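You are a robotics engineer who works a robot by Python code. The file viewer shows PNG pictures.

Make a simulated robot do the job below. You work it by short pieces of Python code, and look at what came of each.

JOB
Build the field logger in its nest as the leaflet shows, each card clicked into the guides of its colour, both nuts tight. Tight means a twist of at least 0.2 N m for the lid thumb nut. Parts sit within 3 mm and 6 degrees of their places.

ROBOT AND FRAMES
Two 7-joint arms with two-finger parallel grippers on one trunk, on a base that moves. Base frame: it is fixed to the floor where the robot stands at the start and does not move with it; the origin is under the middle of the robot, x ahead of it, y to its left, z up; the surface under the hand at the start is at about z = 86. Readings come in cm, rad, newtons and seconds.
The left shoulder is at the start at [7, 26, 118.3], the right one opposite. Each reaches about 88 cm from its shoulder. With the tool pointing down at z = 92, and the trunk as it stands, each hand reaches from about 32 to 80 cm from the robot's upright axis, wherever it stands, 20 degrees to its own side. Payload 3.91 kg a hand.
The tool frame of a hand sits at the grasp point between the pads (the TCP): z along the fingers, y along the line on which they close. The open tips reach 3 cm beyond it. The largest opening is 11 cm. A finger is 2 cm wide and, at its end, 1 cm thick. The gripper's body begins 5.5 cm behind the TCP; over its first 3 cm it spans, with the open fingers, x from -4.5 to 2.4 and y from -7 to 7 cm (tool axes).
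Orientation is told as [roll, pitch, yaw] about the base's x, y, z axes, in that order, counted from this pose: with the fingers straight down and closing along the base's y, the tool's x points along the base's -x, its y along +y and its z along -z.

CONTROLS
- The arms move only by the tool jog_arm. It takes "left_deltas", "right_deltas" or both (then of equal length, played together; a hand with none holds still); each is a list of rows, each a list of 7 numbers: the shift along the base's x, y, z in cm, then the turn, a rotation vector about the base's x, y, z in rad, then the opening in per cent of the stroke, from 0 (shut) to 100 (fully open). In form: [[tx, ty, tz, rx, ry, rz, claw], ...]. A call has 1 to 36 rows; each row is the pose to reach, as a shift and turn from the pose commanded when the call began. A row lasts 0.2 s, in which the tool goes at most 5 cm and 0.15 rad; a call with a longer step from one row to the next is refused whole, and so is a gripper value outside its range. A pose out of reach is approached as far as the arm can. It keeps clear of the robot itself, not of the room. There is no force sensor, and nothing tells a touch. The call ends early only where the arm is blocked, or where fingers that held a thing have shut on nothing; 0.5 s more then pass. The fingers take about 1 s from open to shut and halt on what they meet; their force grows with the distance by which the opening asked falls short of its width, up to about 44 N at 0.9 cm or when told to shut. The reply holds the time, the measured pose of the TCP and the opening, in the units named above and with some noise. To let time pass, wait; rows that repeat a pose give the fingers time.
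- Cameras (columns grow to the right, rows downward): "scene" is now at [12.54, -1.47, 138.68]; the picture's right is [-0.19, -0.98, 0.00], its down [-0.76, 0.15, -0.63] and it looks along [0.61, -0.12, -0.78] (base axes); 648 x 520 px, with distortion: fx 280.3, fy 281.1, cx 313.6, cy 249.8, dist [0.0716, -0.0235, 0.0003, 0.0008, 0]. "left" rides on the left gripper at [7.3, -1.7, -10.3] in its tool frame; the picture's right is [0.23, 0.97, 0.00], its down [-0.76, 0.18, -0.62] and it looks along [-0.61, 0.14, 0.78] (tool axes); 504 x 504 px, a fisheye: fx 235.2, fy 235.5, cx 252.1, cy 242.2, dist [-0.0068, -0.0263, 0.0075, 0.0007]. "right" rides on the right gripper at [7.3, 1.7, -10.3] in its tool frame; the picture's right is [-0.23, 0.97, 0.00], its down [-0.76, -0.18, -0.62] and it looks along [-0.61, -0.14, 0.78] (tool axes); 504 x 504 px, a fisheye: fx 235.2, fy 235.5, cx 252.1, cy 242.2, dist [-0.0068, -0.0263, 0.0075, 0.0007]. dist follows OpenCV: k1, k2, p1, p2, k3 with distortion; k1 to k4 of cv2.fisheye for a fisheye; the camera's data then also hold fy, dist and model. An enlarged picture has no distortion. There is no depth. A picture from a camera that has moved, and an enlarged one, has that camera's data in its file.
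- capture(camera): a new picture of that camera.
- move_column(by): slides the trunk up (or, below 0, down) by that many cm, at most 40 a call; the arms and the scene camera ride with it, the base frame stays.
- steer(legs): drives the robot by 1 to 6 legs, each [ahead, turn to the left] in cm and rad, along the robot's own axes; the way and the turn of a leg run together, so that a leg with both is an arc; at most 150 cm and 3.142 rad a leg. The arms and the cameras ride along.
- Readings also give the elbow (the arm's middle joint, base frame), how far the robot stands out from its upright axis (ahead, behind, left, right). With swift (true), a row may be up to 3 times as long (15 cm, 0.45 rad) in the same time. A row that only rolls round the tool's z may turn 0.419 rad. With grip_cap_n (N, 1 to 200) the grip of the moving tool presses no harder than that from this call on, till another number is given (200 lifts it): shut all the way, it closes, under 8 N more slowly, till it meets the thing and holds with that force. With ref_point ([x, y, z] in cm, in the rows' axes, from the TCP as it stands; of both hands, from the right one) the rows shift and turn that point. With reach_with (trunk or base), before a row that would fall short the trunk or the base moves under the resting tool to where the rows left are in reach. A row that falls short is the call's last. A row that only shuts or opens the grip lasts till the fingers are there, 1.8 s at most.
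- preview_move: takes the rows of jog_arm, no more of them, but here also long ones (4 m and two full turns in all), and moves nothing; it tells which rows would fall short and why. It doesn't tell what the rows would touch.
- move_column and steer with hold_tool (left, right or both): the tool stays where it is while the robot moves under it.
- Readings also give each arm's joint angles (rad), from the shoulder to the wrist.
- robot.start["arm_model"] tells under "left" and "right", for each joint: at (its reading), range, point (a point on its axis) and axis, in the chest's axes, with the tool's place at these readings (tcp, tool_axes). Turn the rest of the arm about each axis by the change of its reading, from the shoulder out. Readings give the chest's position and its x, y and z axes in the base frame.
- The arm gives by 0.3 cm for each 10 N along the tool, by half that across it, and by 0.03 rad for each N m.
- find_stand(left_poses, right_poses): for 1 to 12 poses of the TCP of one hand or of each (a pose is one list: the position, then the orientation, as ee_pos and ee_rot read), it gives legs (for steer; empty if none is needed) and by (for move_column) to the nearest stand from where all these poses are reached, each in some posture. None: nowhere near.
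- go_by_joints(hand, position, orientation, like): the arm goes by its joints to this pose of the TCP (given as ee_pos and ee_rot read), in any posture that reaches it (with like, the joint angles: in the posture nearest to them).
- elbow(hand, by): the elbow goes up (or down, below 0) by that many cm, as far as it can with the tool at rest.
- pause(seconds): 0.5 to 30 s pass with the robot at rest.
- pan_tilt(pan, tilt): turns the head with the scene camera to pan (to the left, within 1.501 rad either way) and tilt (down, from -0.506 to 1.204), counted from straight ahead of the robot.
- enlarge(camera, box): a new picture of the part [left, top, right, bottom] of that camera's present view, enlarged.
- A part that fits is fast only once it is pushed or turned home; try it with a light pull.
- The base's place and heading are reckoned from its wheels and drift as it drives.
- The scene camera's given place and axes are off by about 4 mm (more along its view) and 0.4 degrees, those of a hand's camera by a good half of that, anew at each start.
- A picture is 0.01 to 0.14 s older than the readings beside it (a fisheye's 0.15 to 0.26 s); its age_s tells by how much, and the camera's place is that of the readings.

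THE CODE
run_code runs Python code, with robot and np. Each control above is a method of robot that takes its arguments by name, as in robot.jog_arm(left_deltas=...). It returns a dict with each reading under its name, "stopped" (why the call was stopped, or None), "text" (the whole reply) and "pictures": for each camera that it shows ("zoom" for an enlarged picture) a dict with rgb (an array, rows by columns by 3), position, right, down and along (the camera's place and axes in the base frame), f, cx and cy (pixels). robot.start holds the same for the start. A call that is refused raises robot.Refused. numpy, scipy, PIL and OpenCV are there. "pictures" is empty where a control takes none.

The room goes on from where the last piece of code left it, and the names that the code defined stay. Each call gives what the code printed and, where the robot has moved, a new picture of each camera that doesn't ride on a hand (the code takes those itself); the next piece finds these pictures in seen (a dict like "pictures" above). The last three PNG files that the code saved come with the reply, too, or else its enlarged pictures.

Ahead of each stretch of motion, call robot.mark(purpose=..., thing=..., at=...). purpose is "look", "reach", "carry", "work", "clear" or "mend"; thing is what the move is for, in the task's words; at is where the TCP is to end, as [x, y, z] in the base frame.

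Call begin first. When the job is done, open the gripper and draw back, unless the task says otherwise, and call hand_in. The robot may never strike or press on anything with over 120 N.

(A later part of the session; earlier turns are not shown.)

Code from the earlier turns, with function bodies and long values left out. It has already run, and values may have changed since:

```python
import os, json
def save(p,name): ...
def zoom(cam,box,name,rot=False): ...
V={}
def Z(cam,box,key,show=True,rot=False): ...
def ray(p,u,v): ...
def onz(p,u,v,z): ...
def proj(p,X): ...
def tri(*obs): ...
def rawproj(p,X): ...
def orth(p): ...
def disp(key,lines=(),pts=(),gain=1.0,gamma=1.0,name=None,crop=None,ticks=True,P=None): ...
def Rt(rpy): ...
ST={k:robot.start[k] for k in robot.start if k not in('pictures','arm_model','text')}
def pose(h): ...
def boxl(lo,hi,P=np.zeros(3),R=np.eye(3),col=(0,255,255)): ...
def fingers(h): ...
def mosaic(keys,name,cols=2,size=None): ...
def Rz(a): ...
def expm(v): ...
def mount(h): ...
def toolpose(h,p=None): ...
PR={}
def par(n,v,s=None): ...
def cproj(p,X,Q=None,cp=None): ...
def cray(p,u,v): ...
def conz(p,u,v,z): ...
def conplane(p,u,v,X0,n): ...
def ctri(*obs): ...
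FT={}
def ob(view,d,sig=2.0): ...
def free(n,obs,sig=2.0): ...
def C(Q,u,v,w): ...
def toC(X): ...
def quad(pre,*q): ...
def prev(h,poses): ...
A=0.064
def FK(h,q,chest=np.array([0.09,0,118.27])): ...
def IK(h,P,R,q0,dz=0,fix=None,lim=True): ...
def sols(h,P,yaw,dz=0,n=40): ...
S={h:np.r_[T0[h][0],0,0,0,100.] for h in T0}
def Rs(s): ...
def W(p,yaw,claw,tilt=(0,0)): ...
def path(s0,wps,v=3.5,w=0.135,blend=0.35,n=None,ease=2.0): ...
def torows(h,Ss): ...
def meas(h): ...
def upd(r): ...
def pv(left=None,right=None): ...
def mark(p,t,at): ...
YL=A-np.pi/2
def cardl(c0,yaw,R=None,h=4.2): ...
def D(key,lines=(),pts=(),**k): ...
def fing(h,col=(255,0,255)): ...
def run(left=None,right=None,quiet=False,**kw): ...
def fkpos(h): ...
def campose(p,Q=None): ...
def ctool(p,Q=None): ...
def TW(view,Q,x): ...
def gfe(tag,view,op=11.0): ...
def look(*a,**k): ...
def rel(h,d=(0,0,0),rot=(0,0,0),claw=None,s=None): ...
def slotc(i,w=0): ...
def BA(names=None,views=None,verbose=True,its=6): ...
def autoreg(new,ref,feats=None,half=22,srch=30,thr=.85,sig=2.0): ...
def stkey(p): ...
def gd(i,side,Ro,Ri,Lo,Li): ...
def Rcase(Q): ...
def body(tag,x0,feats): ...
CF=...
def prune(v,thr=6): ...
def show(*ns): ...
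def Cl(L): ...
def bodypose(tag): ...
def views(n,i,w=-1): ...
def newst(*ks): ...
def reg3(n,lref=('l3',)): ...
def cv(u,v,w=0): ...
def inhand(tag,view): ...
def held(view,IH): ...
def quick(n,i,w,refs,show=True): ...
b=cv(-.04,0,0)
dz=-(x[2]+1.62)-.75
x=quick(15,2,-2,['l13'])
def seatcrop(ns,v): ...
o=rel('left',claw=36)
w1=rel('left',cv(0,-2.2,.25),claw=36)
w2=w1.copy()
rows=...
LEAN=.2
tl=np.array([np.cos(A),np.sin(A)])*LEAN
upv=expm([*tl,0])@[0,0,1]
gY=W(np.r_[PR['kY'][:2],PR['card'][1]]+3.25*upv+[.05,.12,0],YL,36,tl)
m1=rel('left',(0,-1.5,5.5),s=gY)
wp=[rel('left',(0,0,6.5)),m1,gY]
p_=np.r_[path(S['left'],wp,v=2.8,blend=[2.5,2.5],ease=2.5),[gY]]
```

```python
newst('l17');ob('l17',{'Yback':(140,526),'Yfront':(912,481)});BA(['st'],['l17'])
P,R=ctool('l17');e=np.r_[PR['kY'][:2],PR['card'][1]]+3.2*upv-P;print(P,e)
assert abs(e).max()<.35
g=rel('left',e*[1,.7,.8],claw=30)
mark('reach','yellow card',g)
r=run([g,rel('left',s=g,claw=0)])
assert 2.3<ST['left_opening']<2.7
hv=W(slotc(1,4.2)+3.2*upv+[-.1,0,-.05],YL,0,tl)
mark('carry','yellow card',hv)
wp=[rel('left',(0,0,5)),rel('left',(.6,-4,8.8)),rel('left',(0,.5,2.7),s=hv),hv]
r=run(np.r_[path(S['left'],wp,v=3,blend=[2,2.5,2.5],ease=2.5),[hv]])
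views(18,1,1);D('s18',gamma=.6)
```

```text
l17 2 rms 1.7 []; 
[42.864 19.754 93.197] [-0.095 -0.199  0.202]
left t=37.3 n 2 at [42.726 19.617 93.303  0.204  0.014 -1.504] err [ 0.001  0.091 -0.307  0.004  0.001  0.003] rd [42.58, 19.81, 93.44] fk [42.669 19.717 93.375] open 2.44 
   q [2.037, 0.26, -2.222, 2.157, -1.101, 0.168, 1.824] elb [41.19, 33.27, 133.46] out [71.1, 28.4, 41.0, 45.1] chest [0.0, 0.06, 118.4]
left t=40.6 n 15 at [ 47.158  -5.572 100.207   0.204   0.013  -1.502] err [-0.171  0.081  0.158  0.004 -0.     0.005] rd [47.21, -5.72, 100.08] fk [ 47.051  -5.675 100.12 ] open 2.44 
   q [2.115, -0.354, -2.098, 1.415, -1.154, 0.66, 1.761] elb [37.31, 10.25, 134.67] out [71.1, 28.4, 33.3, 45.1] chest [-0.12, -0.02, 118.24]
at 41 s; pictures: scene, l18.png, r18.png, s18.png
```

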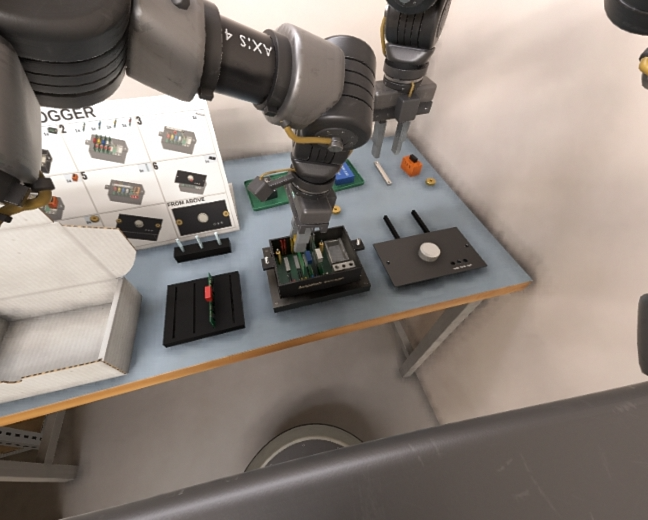

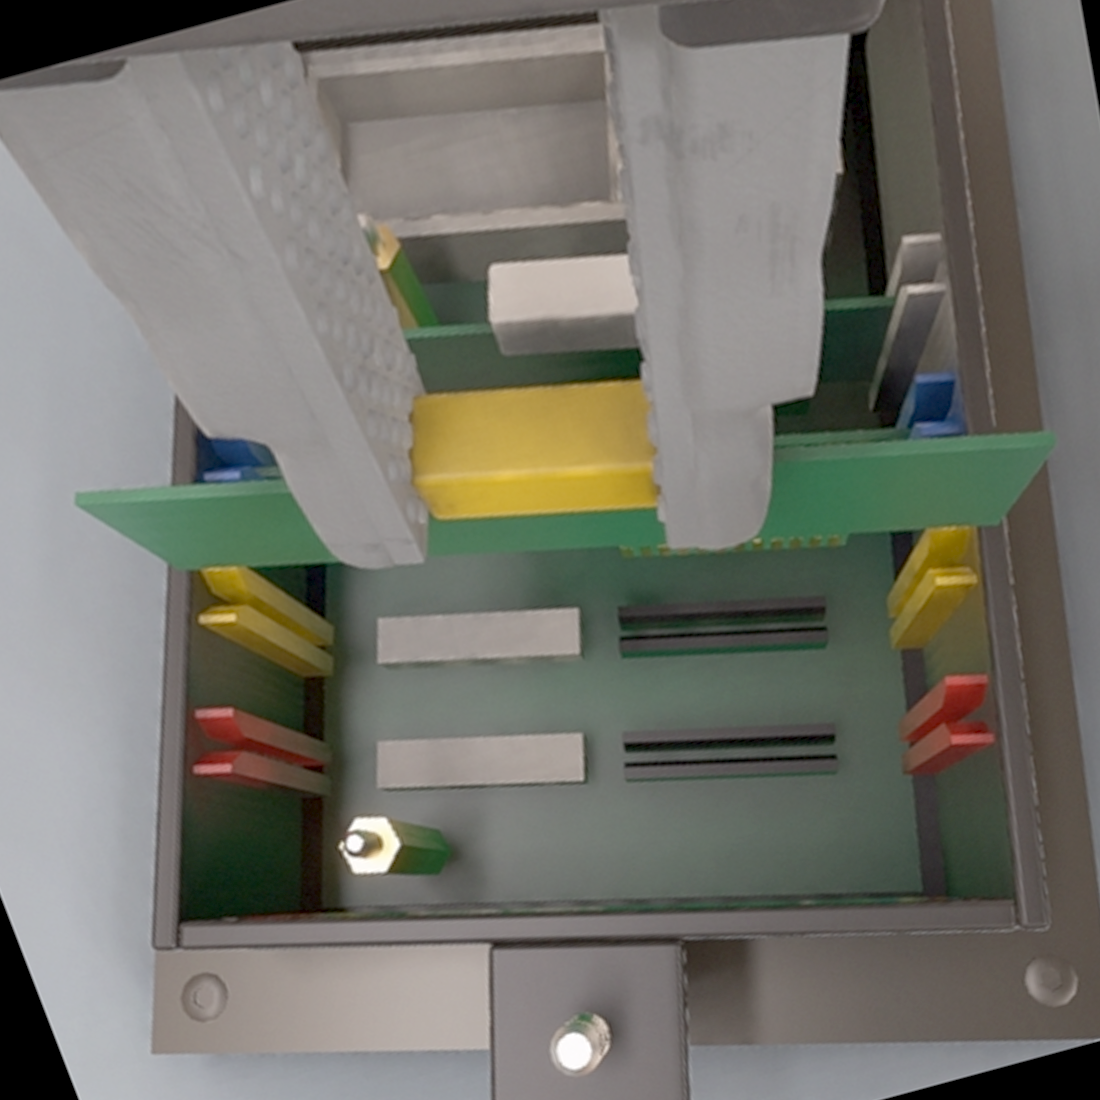

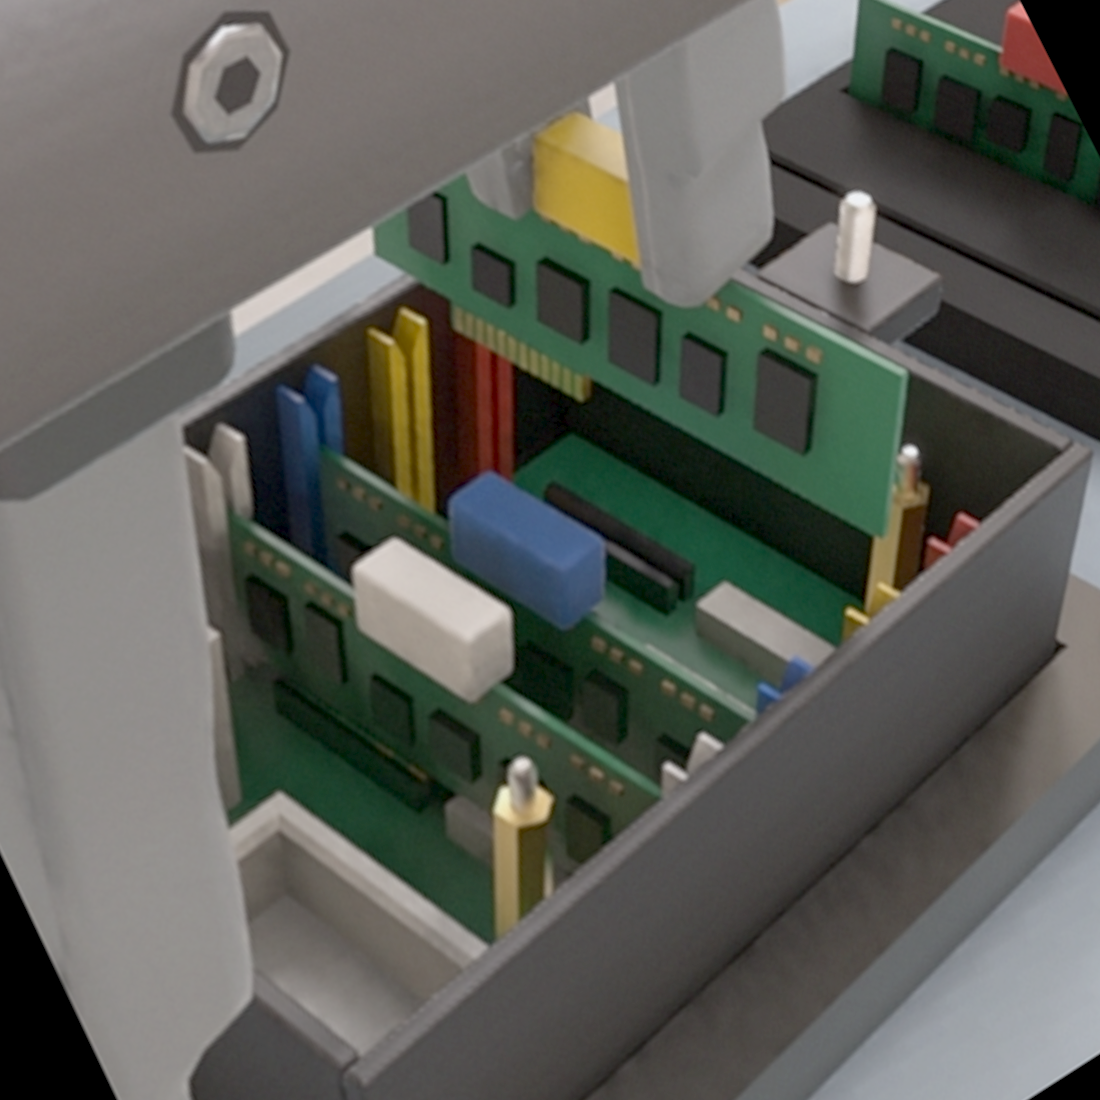

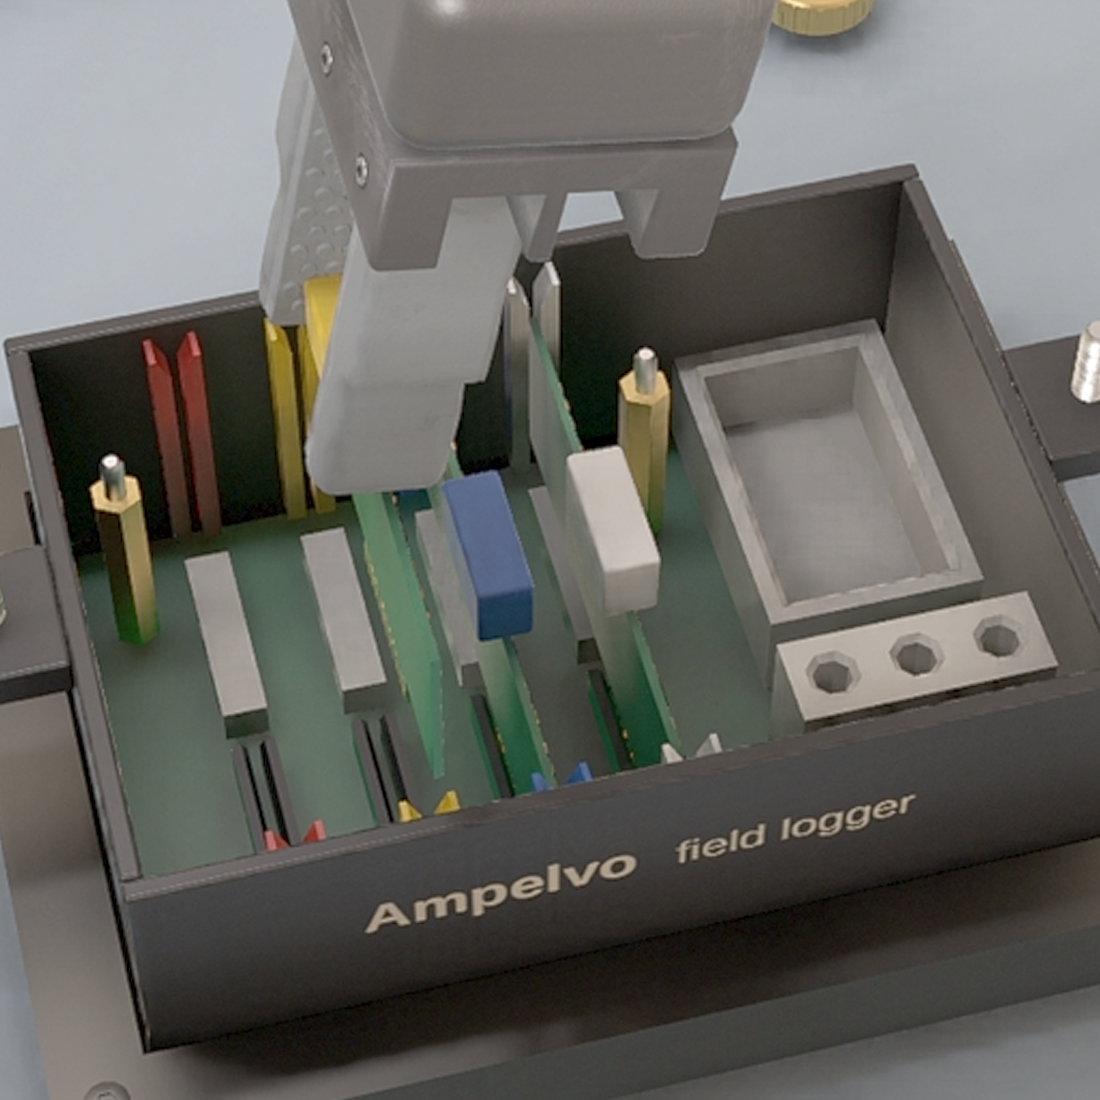

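```python
vs=reg3(18,('l10',));ob('l18',{'studL':(574,1051),'cBL':(154,947),'cFL':(1049,926),'postL':(355,845)})
body('Y18',[0,3.4,4.3,0,0,0],CF)
ob('l18',{'Y18BtC':(75,499),'Y18FtC':(1054,438),'Y18BbL':(173,571),'Y18FbL':(999,523)});ob('s18',{'Y18FtC':(436,660),'Y18FbC':(438,777)},3);ob('r18',{'Y18BtC':(904,374),'Y18BbC':(884,536),'Y18FbR':(375,253)})
BA(['st','Y18'],vs,its=15);show('Y18',*['st_'+k for k in vs]);x=PR['Y18'];tv=PR['slot'][0]-1*PR['slot'][1];print(tv)
IH=inhand('Y18','l18')
assert abs(x[0])<.4 and abs(x[1]-tv)<.4 and abs(x[3:]).max()<.02
mark('carry','yellow card',slotc(1,1.6))
g=rel('left',cv(-x[0]+.04,tv-x[1],3.6-x[2]),(0,0,-x[5]*.7))
r=run([(S['left']*.35+g*.65),g,g]);x=quick(19,1,0,['l18'],False)
```

```text
auto l18 15 / 25
auto s18 23 / 31
auto r18 15 / 27
l18 22 rms 2.8 [('gi1BR', [0.1, -4.8]), ('gi1FR', [-1.8, -6.4]), ('gi1FL', [-4.7, -0.5]), ('Y18BbL', [5.3, -0.5])]; s18 25 rms 1.7 [('piFR', [4.9, -0.5])]; r18 18 rms 1.7 []; 
Y18 [-0.1688, 3.2823, 4.3446, 0.0113, -0.0026, 0.0002] +- [0.016, 0.019, 0.023, 0.007, 0.004, 0.002]
st_l18 [0.0943, -0.0806, -0.1313, -0.0015, -0.0006, -0.001] +- [0.02, 0.02, 0.023, 0.002, 0.002, 0.001]
st_s18 [0.0495, 0.0009, 0.0111, 0.0003, 0.001, 0.0001] +- [0.071, 0.083, 0.066, 0.001, 0.001, 0.001]
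st_r18 [0.0463, 0.0628, 0.0436, -0.0012, 0.0, -0.0041] +- [0.058, 0.058, 0.063, 0.002, 0.002, 0.002]
3.389396612528076
left t=41.4 n 3 at [47.49  -5.471 99.16   0.202  0.015 -1.503] err [-0.04   0.061 -0.144  0.002  0.002  0.004] rd [47.48, -5.55, 99.23] fk [47.292 -5.544 99.241] open 2.44 
   q [2.096, -0.354, -2.107, 1.412, -1.148, 0.644, 1.761] elb [37.74, 10.16, 134.3] out [71.1, 28.4, 33.3, 45.0] chest [-0.08, 0.02, 118.24]
auto l19 16 / 17
l19 15 rms 1.8 []; 
held [-0.003  3.348  3.54   0.01  -0.     0.001] slot v 3.389396612528076 true-cmd [-0.11  -0.039 -0.033]
at 41 s; pictures: scene, 279_zoom.png
```

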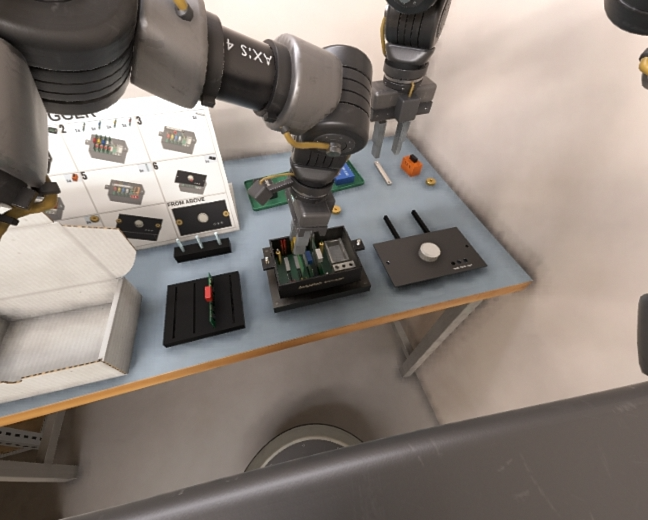

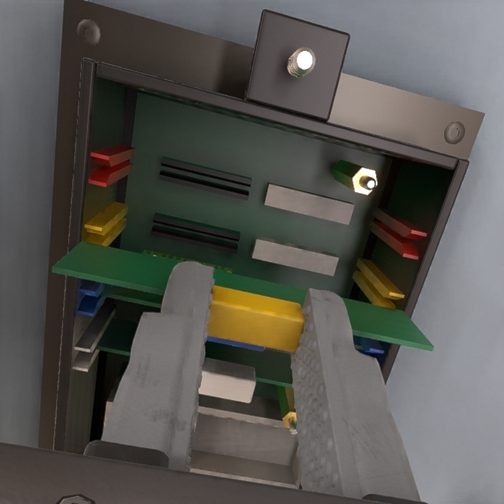

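```python
pv([rel('left',(0,0,z)) for z in(-2,-4,-6)])
b=cv(.04,0,0);w0=x[2]
r=run([rel('left',b+[0,0,z]) for z in(-.3,-.7,-1.2,-1.6,-1.8)]);x=quick(20,1,-1,['l18'],False)
assert abs(x[2]-(w0-1.8))<.35 and abs(x[4])<.02
mark('work','yellow card',slotc(1,1.6))
dz=-(x[2]+1.62)-.75
r=run([rel('left',(.05*f,0,dz*f)) for f in(.14,.34,.52,.66,.78,.87,.95,1,1)]);x=quick(21,1,-2,['l20'])
look('right',C(PR,0,1,-3),7,'r21',up=(0,0,1),N=1000,gamma=.6)
```

```text
every row is in reach
left t=42.7 n 5 at [47.215 -5.595 98.546  0.21  -0.02  -1.492] err [-0.356 -0.066  1.042  0.01  -0.033  0.015] rd [47.25, -5.7, 98.57] fk [47.227 -5.699 98.586] open 2.5 
   q [2.082, -0.368, -2.11, 1.415, -1.154, 0.602, 1.785] elb [37.94, 10.02, 133.61] out [70.7, 28.4, 33.4, 45.0] chest [-0.35, 0.05, 118.27]
auto l20 14 / 16
l20 14 rms 2.0 [('gi1FL', [-5.3, -0.4])]; 
held [-0.022  3.294  2.874  0.016 -0.037  0.009] slot v 3.389396612528076 true-cmd [-0.27  -0.121  1.097]
Traceback (most recent call last):
  File "code50", line 5, in <module>
    assert abs(x[2]-(w0-1.8))<.35 and abs(x[4])<.02
           ^^^^^^^^^^^^^^^^^^^^^^^^^^^^^^^^^^^^^^^^
AssertionError
at 43 s; pictures: scene, 285_zoom.png
```

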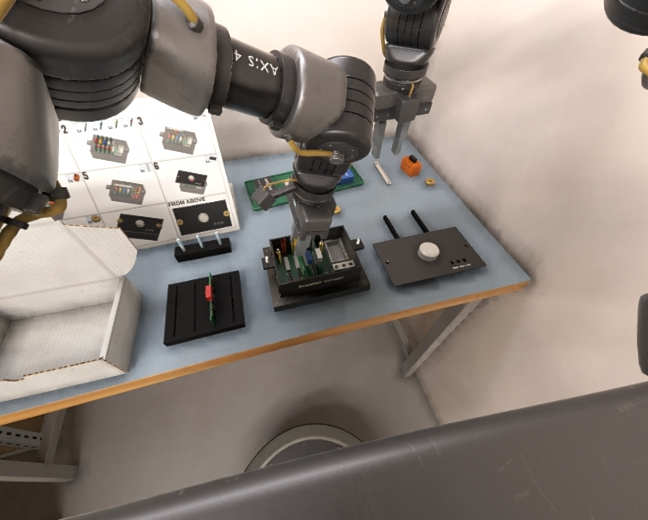

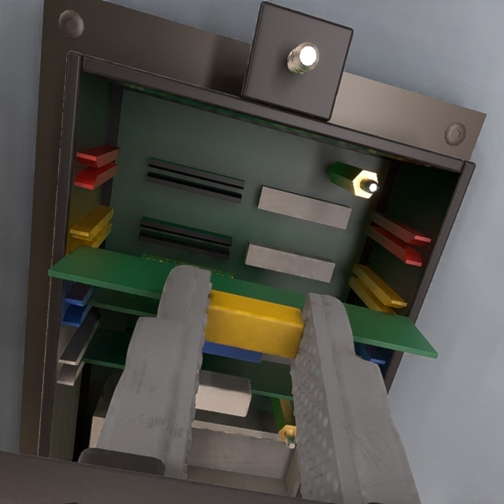

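```python
views(21,1,0);D('s21',gamma=.6)
look('left',C(PR,5.5,3.4,0),1.8,'a',up=(0,-1,.3),N=500,gamma=.6);look('right',C(PR,5.5,3.4,0),2.5,'b',up=(0,0,1),N=500,gamma=.6);look('left',C(PR,-5.5,3.4,0),1.8,'c',up=(0,-1,.3),N=500,gamma=.6);look('right',C(PR,-5.5,3.4,0),2.5,'d',up=(0,0,1),N=500,gamma=.6);mosaic('abcd','m');os.remove('s21.png')
```

```text
at 43 s; pictures: l21.png, r21.png, m.png
```

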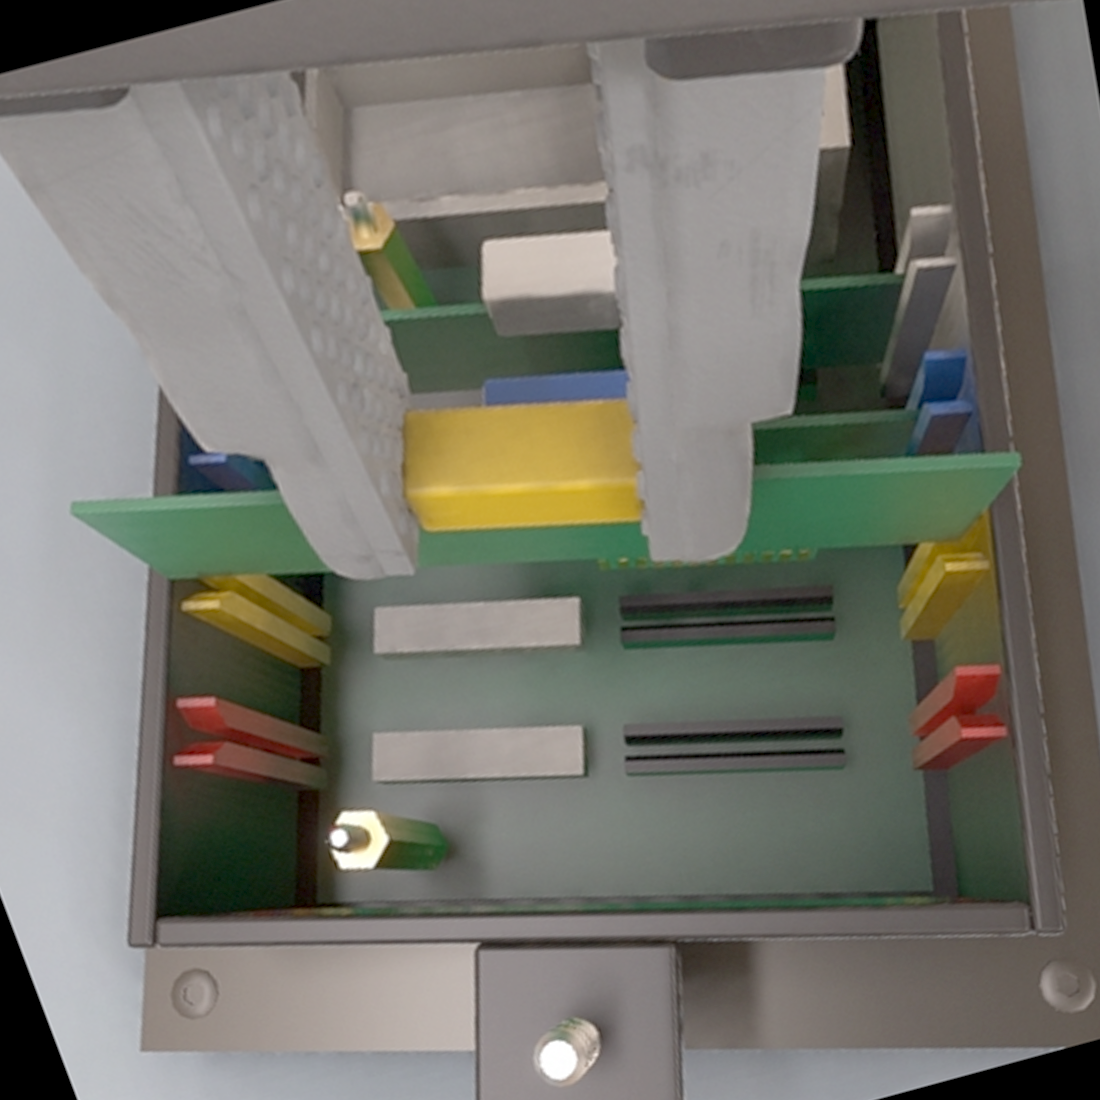

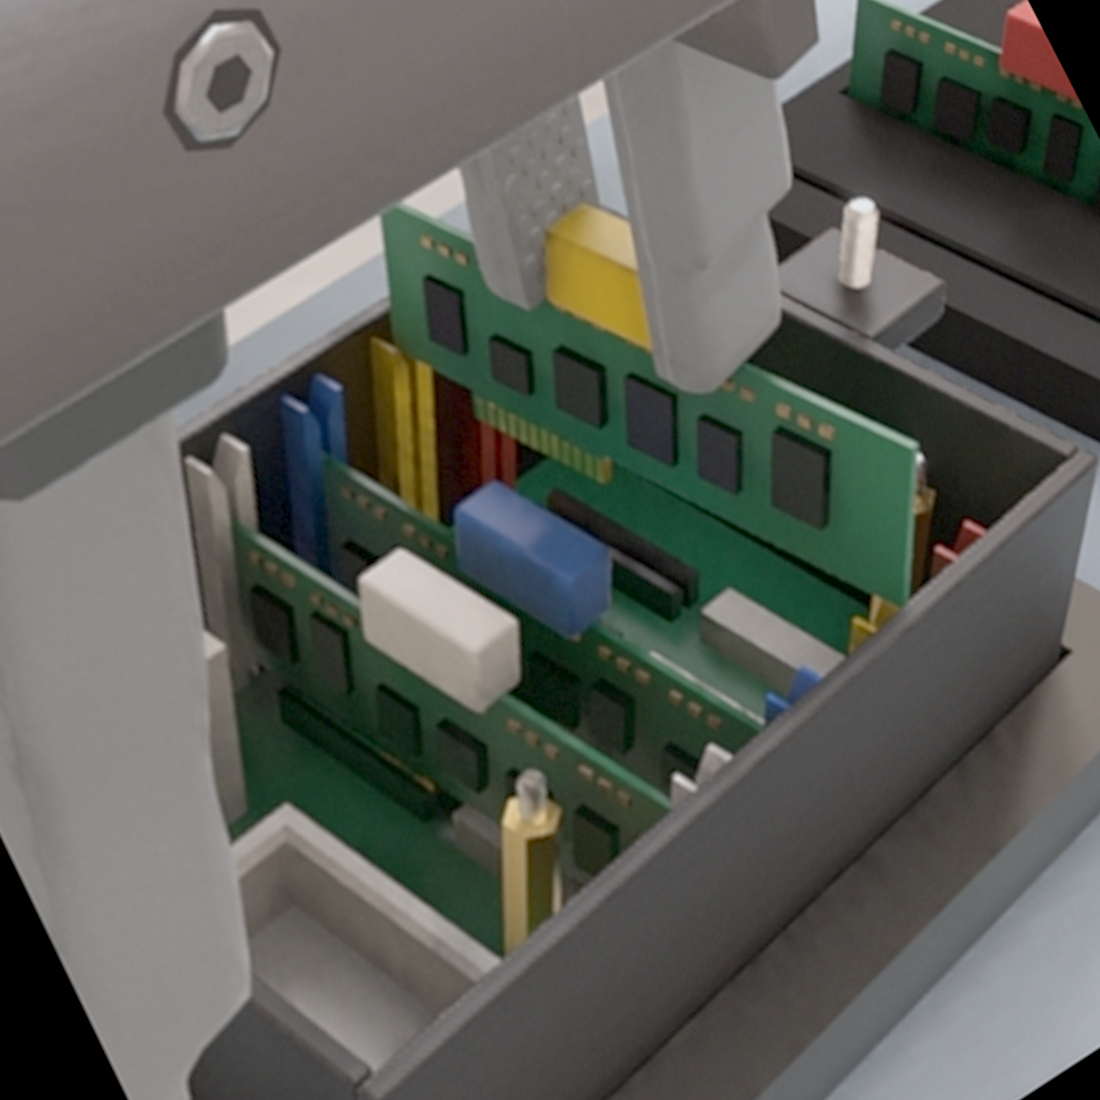

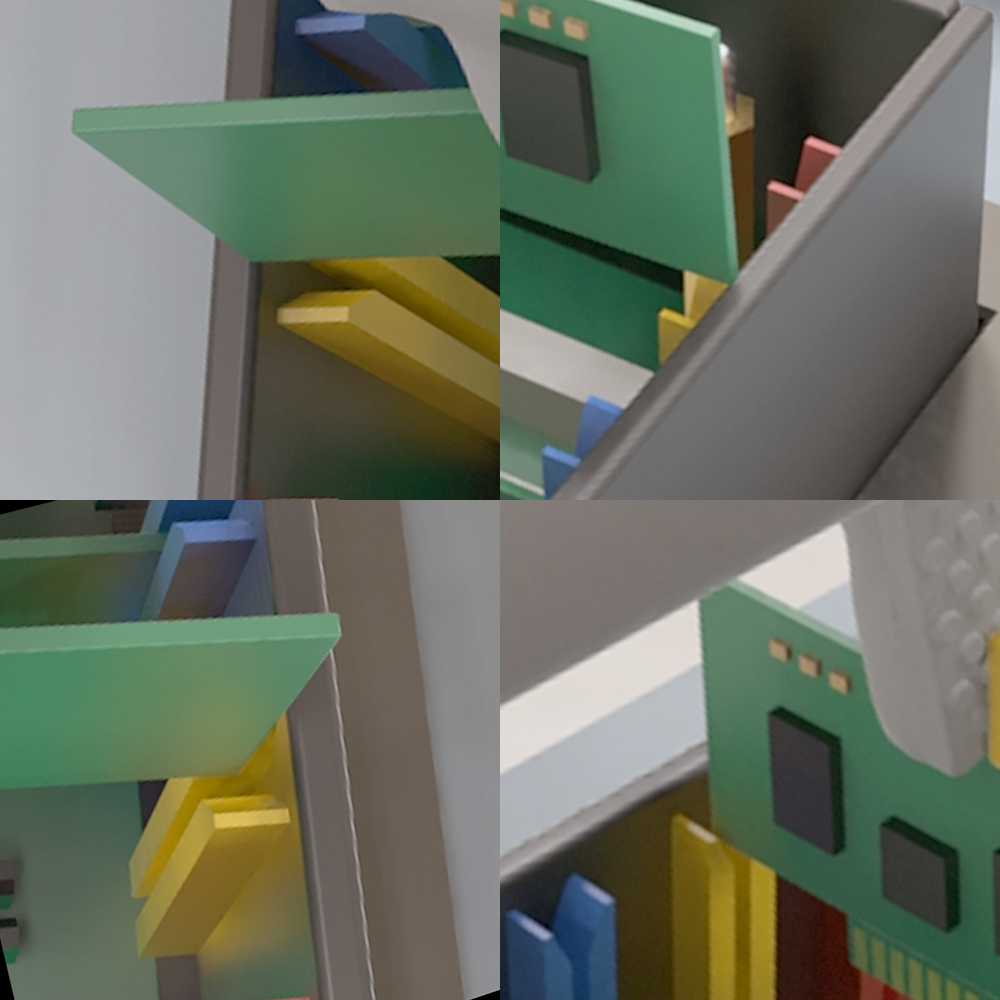

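```python
g=rel('left',cv(-.17,0,1.55));mark('mend','yellow card',g)
r=run([rel('left',cv(0,0,.6)),rel('left',cv(-.03,0,1.2)),rel('left',cv(-.12,0,1.55)),g,g])
views(22,1,0);D('s22',gamma=.6)
```

```text
left t=43.9 n 5 at [47.311 -5.555 99.023  0.201  0.015 -1.505] err [-0.09  -0.014 -0.032  0.002  0.002  0.002] rd [47.46, -5.63, 99.11] fk [47.309 -5.56  99.122] open 2.49 
   q [2.089, -0.354, -2.101, 1.41, -1.155, 0.637, 1.758] elb [37.85, 10.28, 134.18] out [71.1, 28.4, 33.3, 45.0] chest [-0.01, 0.1, 118.27]
at 44 s; pictures: scene, l22.png, r22.png, s22.png
```

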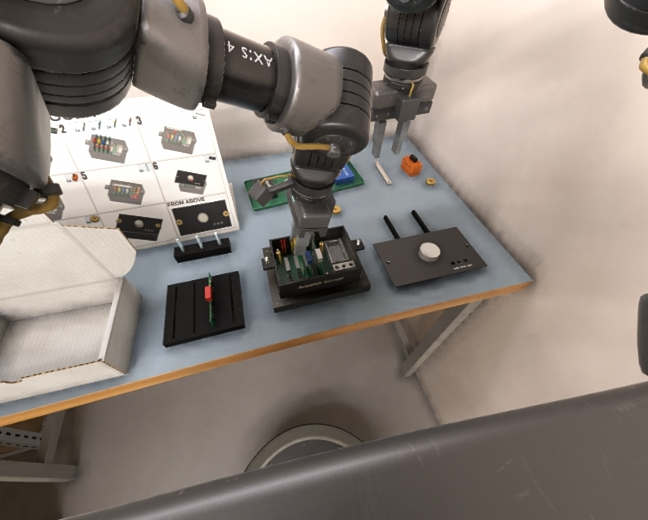

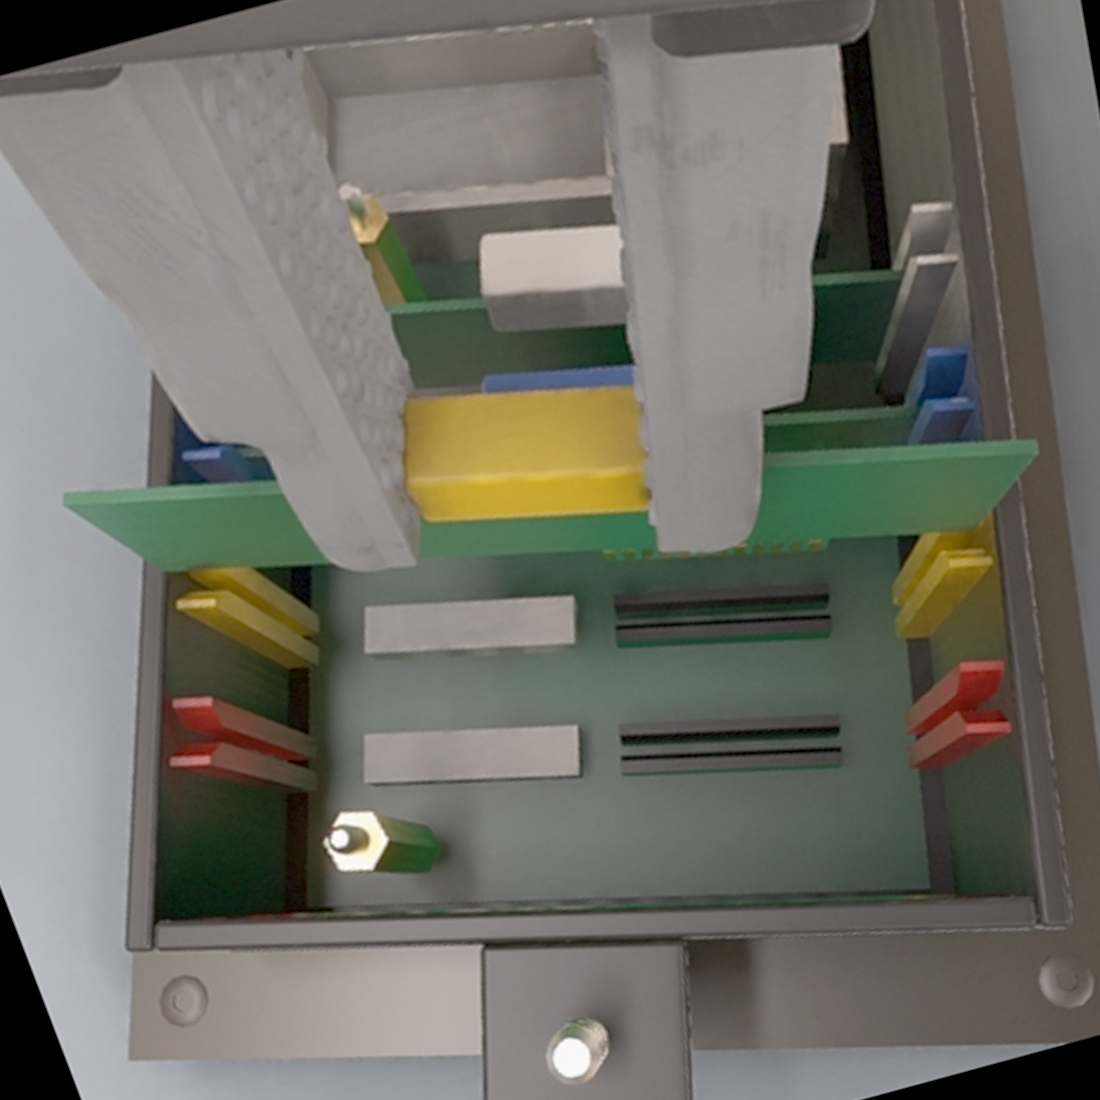

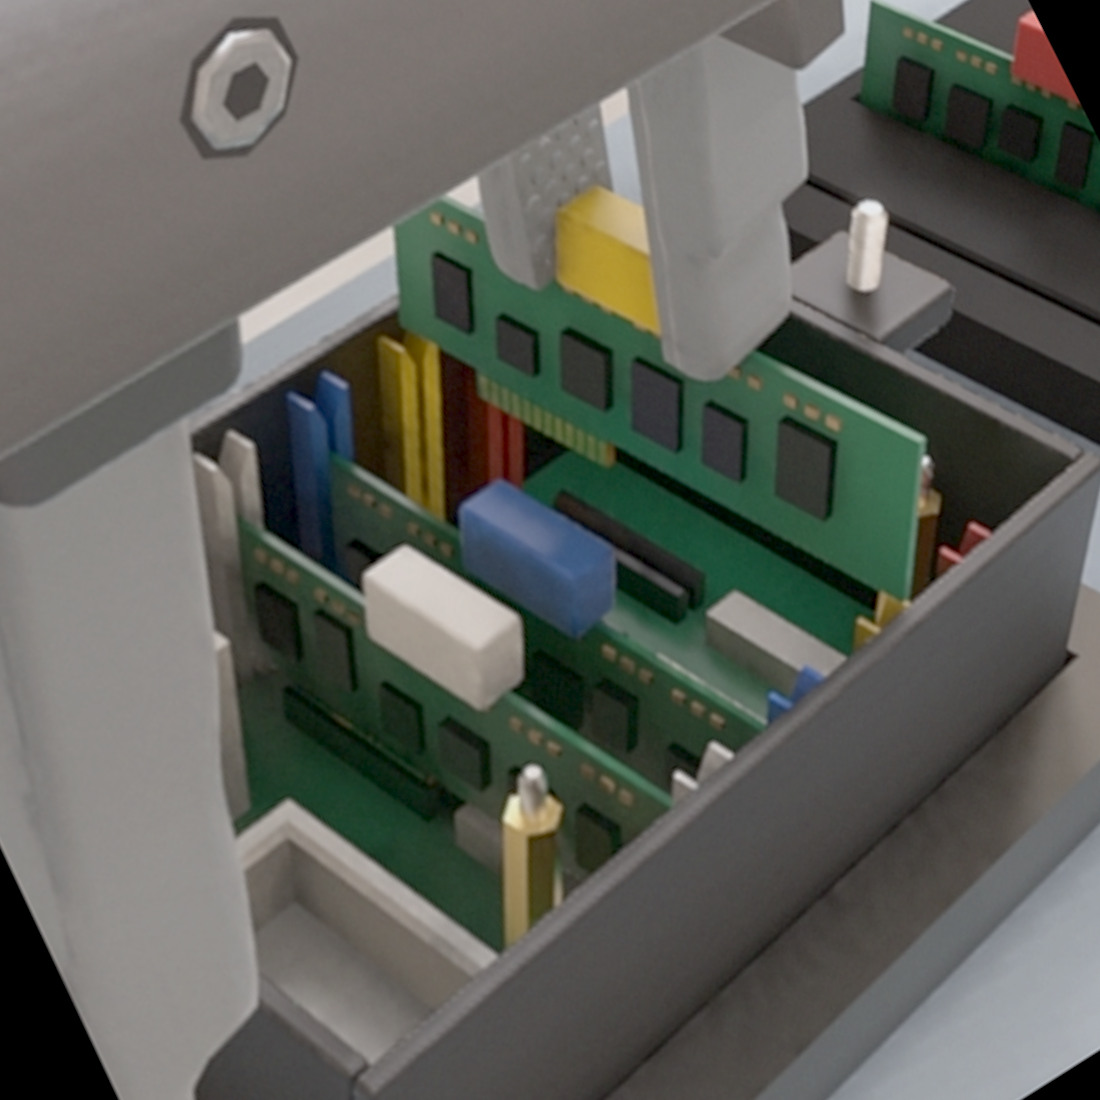

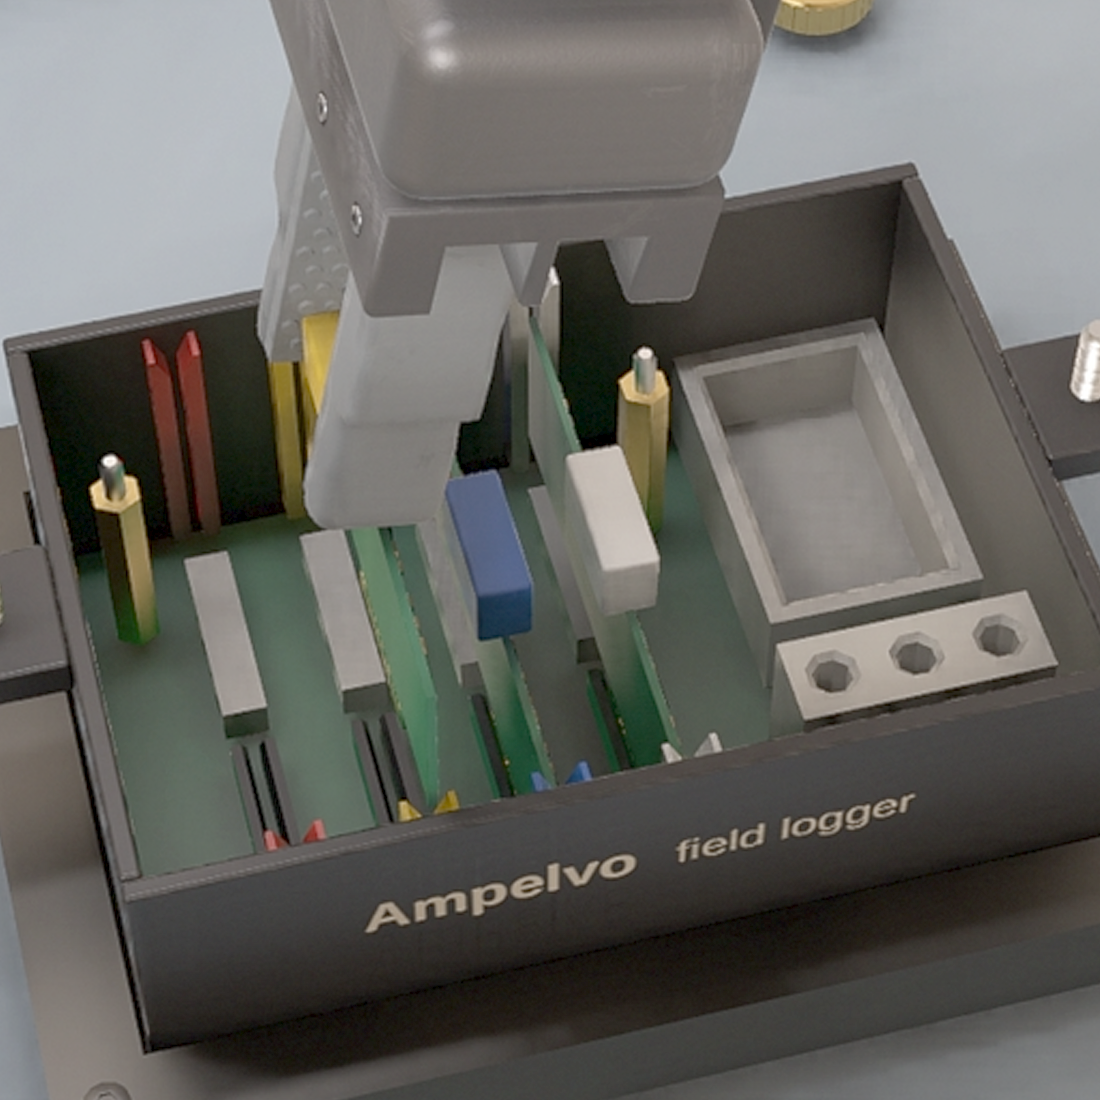

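```python
vs=reg3(22,('l18',));ob('l22',{'studL':(571,1057),'cBL':(127,949),'cFL':(1072,924),'postL':(339,839)})
body('Y22',[0,3.4,3.3,0,0,0],CF)
ob('l22',{'Y22BtC':(63,499),'Y22FtC':(1036,445),'Y22BbL':(167,573),'Y22FbL':(977,529)});ob('s22',{'Y22FtC':(431,700),'Y22FbC':(434,812)},3);ob('r22',{'Y22BtC':(923,440),'Y22BbC':(907,598),'Y22FbR':(400,323)})
BA(['st','Y22'],vs,its=15);show('Y22');IH=inhand('Y22','l22')
for n in('BbC','FbC'):print(n,toC(FT['Y22'+n](PR)))
print('true-cmd',ctool('l22')[0]-S['left'][:3])
print('rim inner',toC(conz('l22',166,600,PR['case'][2])),toC(conz('l22',1000,600,PR['case'][2])))
look('left',C(PR,5.5,3.4,0),1.2,'a',up=(0,-1,.3),N=500,gamma=.6);look('left',C(PR,-5.5,3.4,0),1.2,'c',up=(0,-1,.3),N=500,gamma=.6);mosaic('ac','m')
```

```text
auto l22 14 / 15
auto s22 19 / 31
auto r22 15 / 27
l22 20 rms 2.1 [('gi1FL', [-4.3, -1.8]), ('cFL', [-4.3, 1.4])]; s22 21 rms 2.4 [('piFR', [4.8, -0.4]), ('Y22FbC', [-1.4, -7.0])]; r22 16 rms 1.7 []; 
Y22 [0.0188, 3.33, 3.211, 0.0113, -0.0233, 0.0022] +- [0.016, 0.018, 0.024, 0.007, 0.004, 0.002]
BbC [5.575 3.378 0.157]
FbC [-5.389  3.355 -0.098]
true-cmd [ 0.039 -0.036 -0.108]
rim inner [5.609 3.801 0.   ] [-5.56   4.399  0.   ]
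at 44 s; pictures: m.png
```

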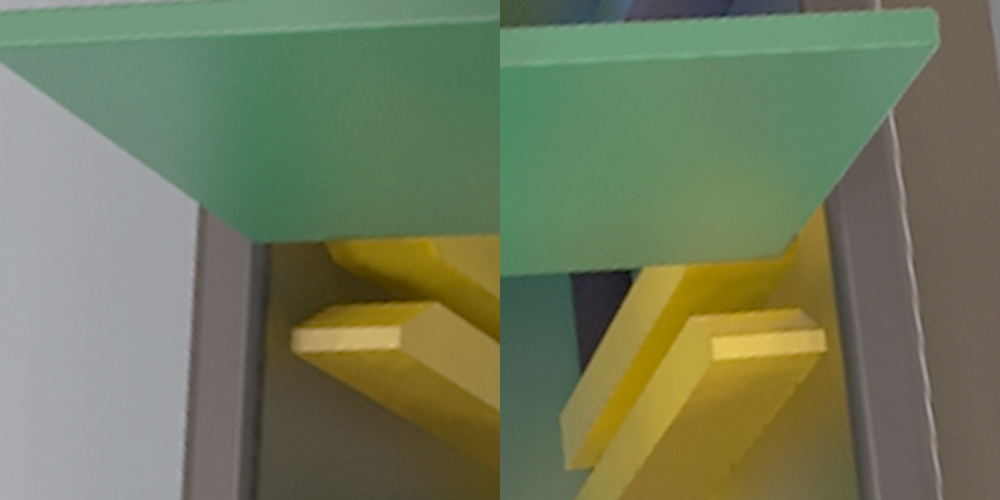

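```python
rt=np.r_[cv(-.005,.021,0)[:2],0];mark('carry','yellow card',slotc(1,1.6))
r=run([rel('left',cv(0,.02,z),rt*f) for z,f in((-.05,.6),(-.12,1),(-.3,1),(-.6,1),(-.9,1))]);x=quick(23,1,-1,['l22'])
assert abs(x[2]-(3.21-.9))<.3 and abs(x[4])<.015
mark('work','yellow card',slotc(1,1.6))
dz=-(x[2]+1.62)-.75
r=run([rel('left',(.03*f,0,dz*f)) for f in(.12,.28,.44,.58,.70,.80,.88,.95,1,1)]);x=quick(24,1,-2,['l23'])
look('right',C(PR,0,1,-3),7,'r24',up=(0,0,1),N=1000,gamma=.6)
```

```text
left t=45.2 n 5 at [47.465 -5.456 98.061  0.197  0.032 -1.507] err [ 0.065  0.064 -0.093  0.004 -0.001 -0.   ] rd [47.39, -5.6, 98.08] fk [47.318 -5.522 98.157] open 2.49 
   q [2.065, -0.353, -2.11, 1.4, -1.148, 0.637, 1.749] elb [38.2, 10.4, 133.69] out [71.1, 28.4, 33.3, 45.1] chest [-0.0, 0.09, 118.27]
auto l23 14 / 14
l23 13 rms 1.5 []; 
held [-0.082  3.378  2.416  0.01  -0.004  0.004] slot v 3.389396612528076 true-cmd [-0.005 -0.007 -0.003]
left t=47.3 n 10 at [47.321 -5.502 94.033  0.201  0.031 -1.508] err [-0.109  0.019  0.665  0.008 -0.002 -0.001] rd [47.31, -5.57, 94.2] fk [47.207 -5.5   94.137] open 2.49 
   q [1.957, -0.363, -2.115, 1.367, -1.176, 0.548, 1.737] elb [39.42, 10.19, 129.55] out [70.9, 28.4, 33.4, 45.0] chest [-0.27, 0.17, 118.26]
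auto l24 9 / 12
l24 9 rms 1.3 []; 
held [-0.101  3.335 -1.669  0.015 -0.004  0.001] slot v 3.389396612528076 true-cmd [-0.052 -0.065  0.695]
at 47 s; pictures: scene, l23.png, l24.png, r24.png
```

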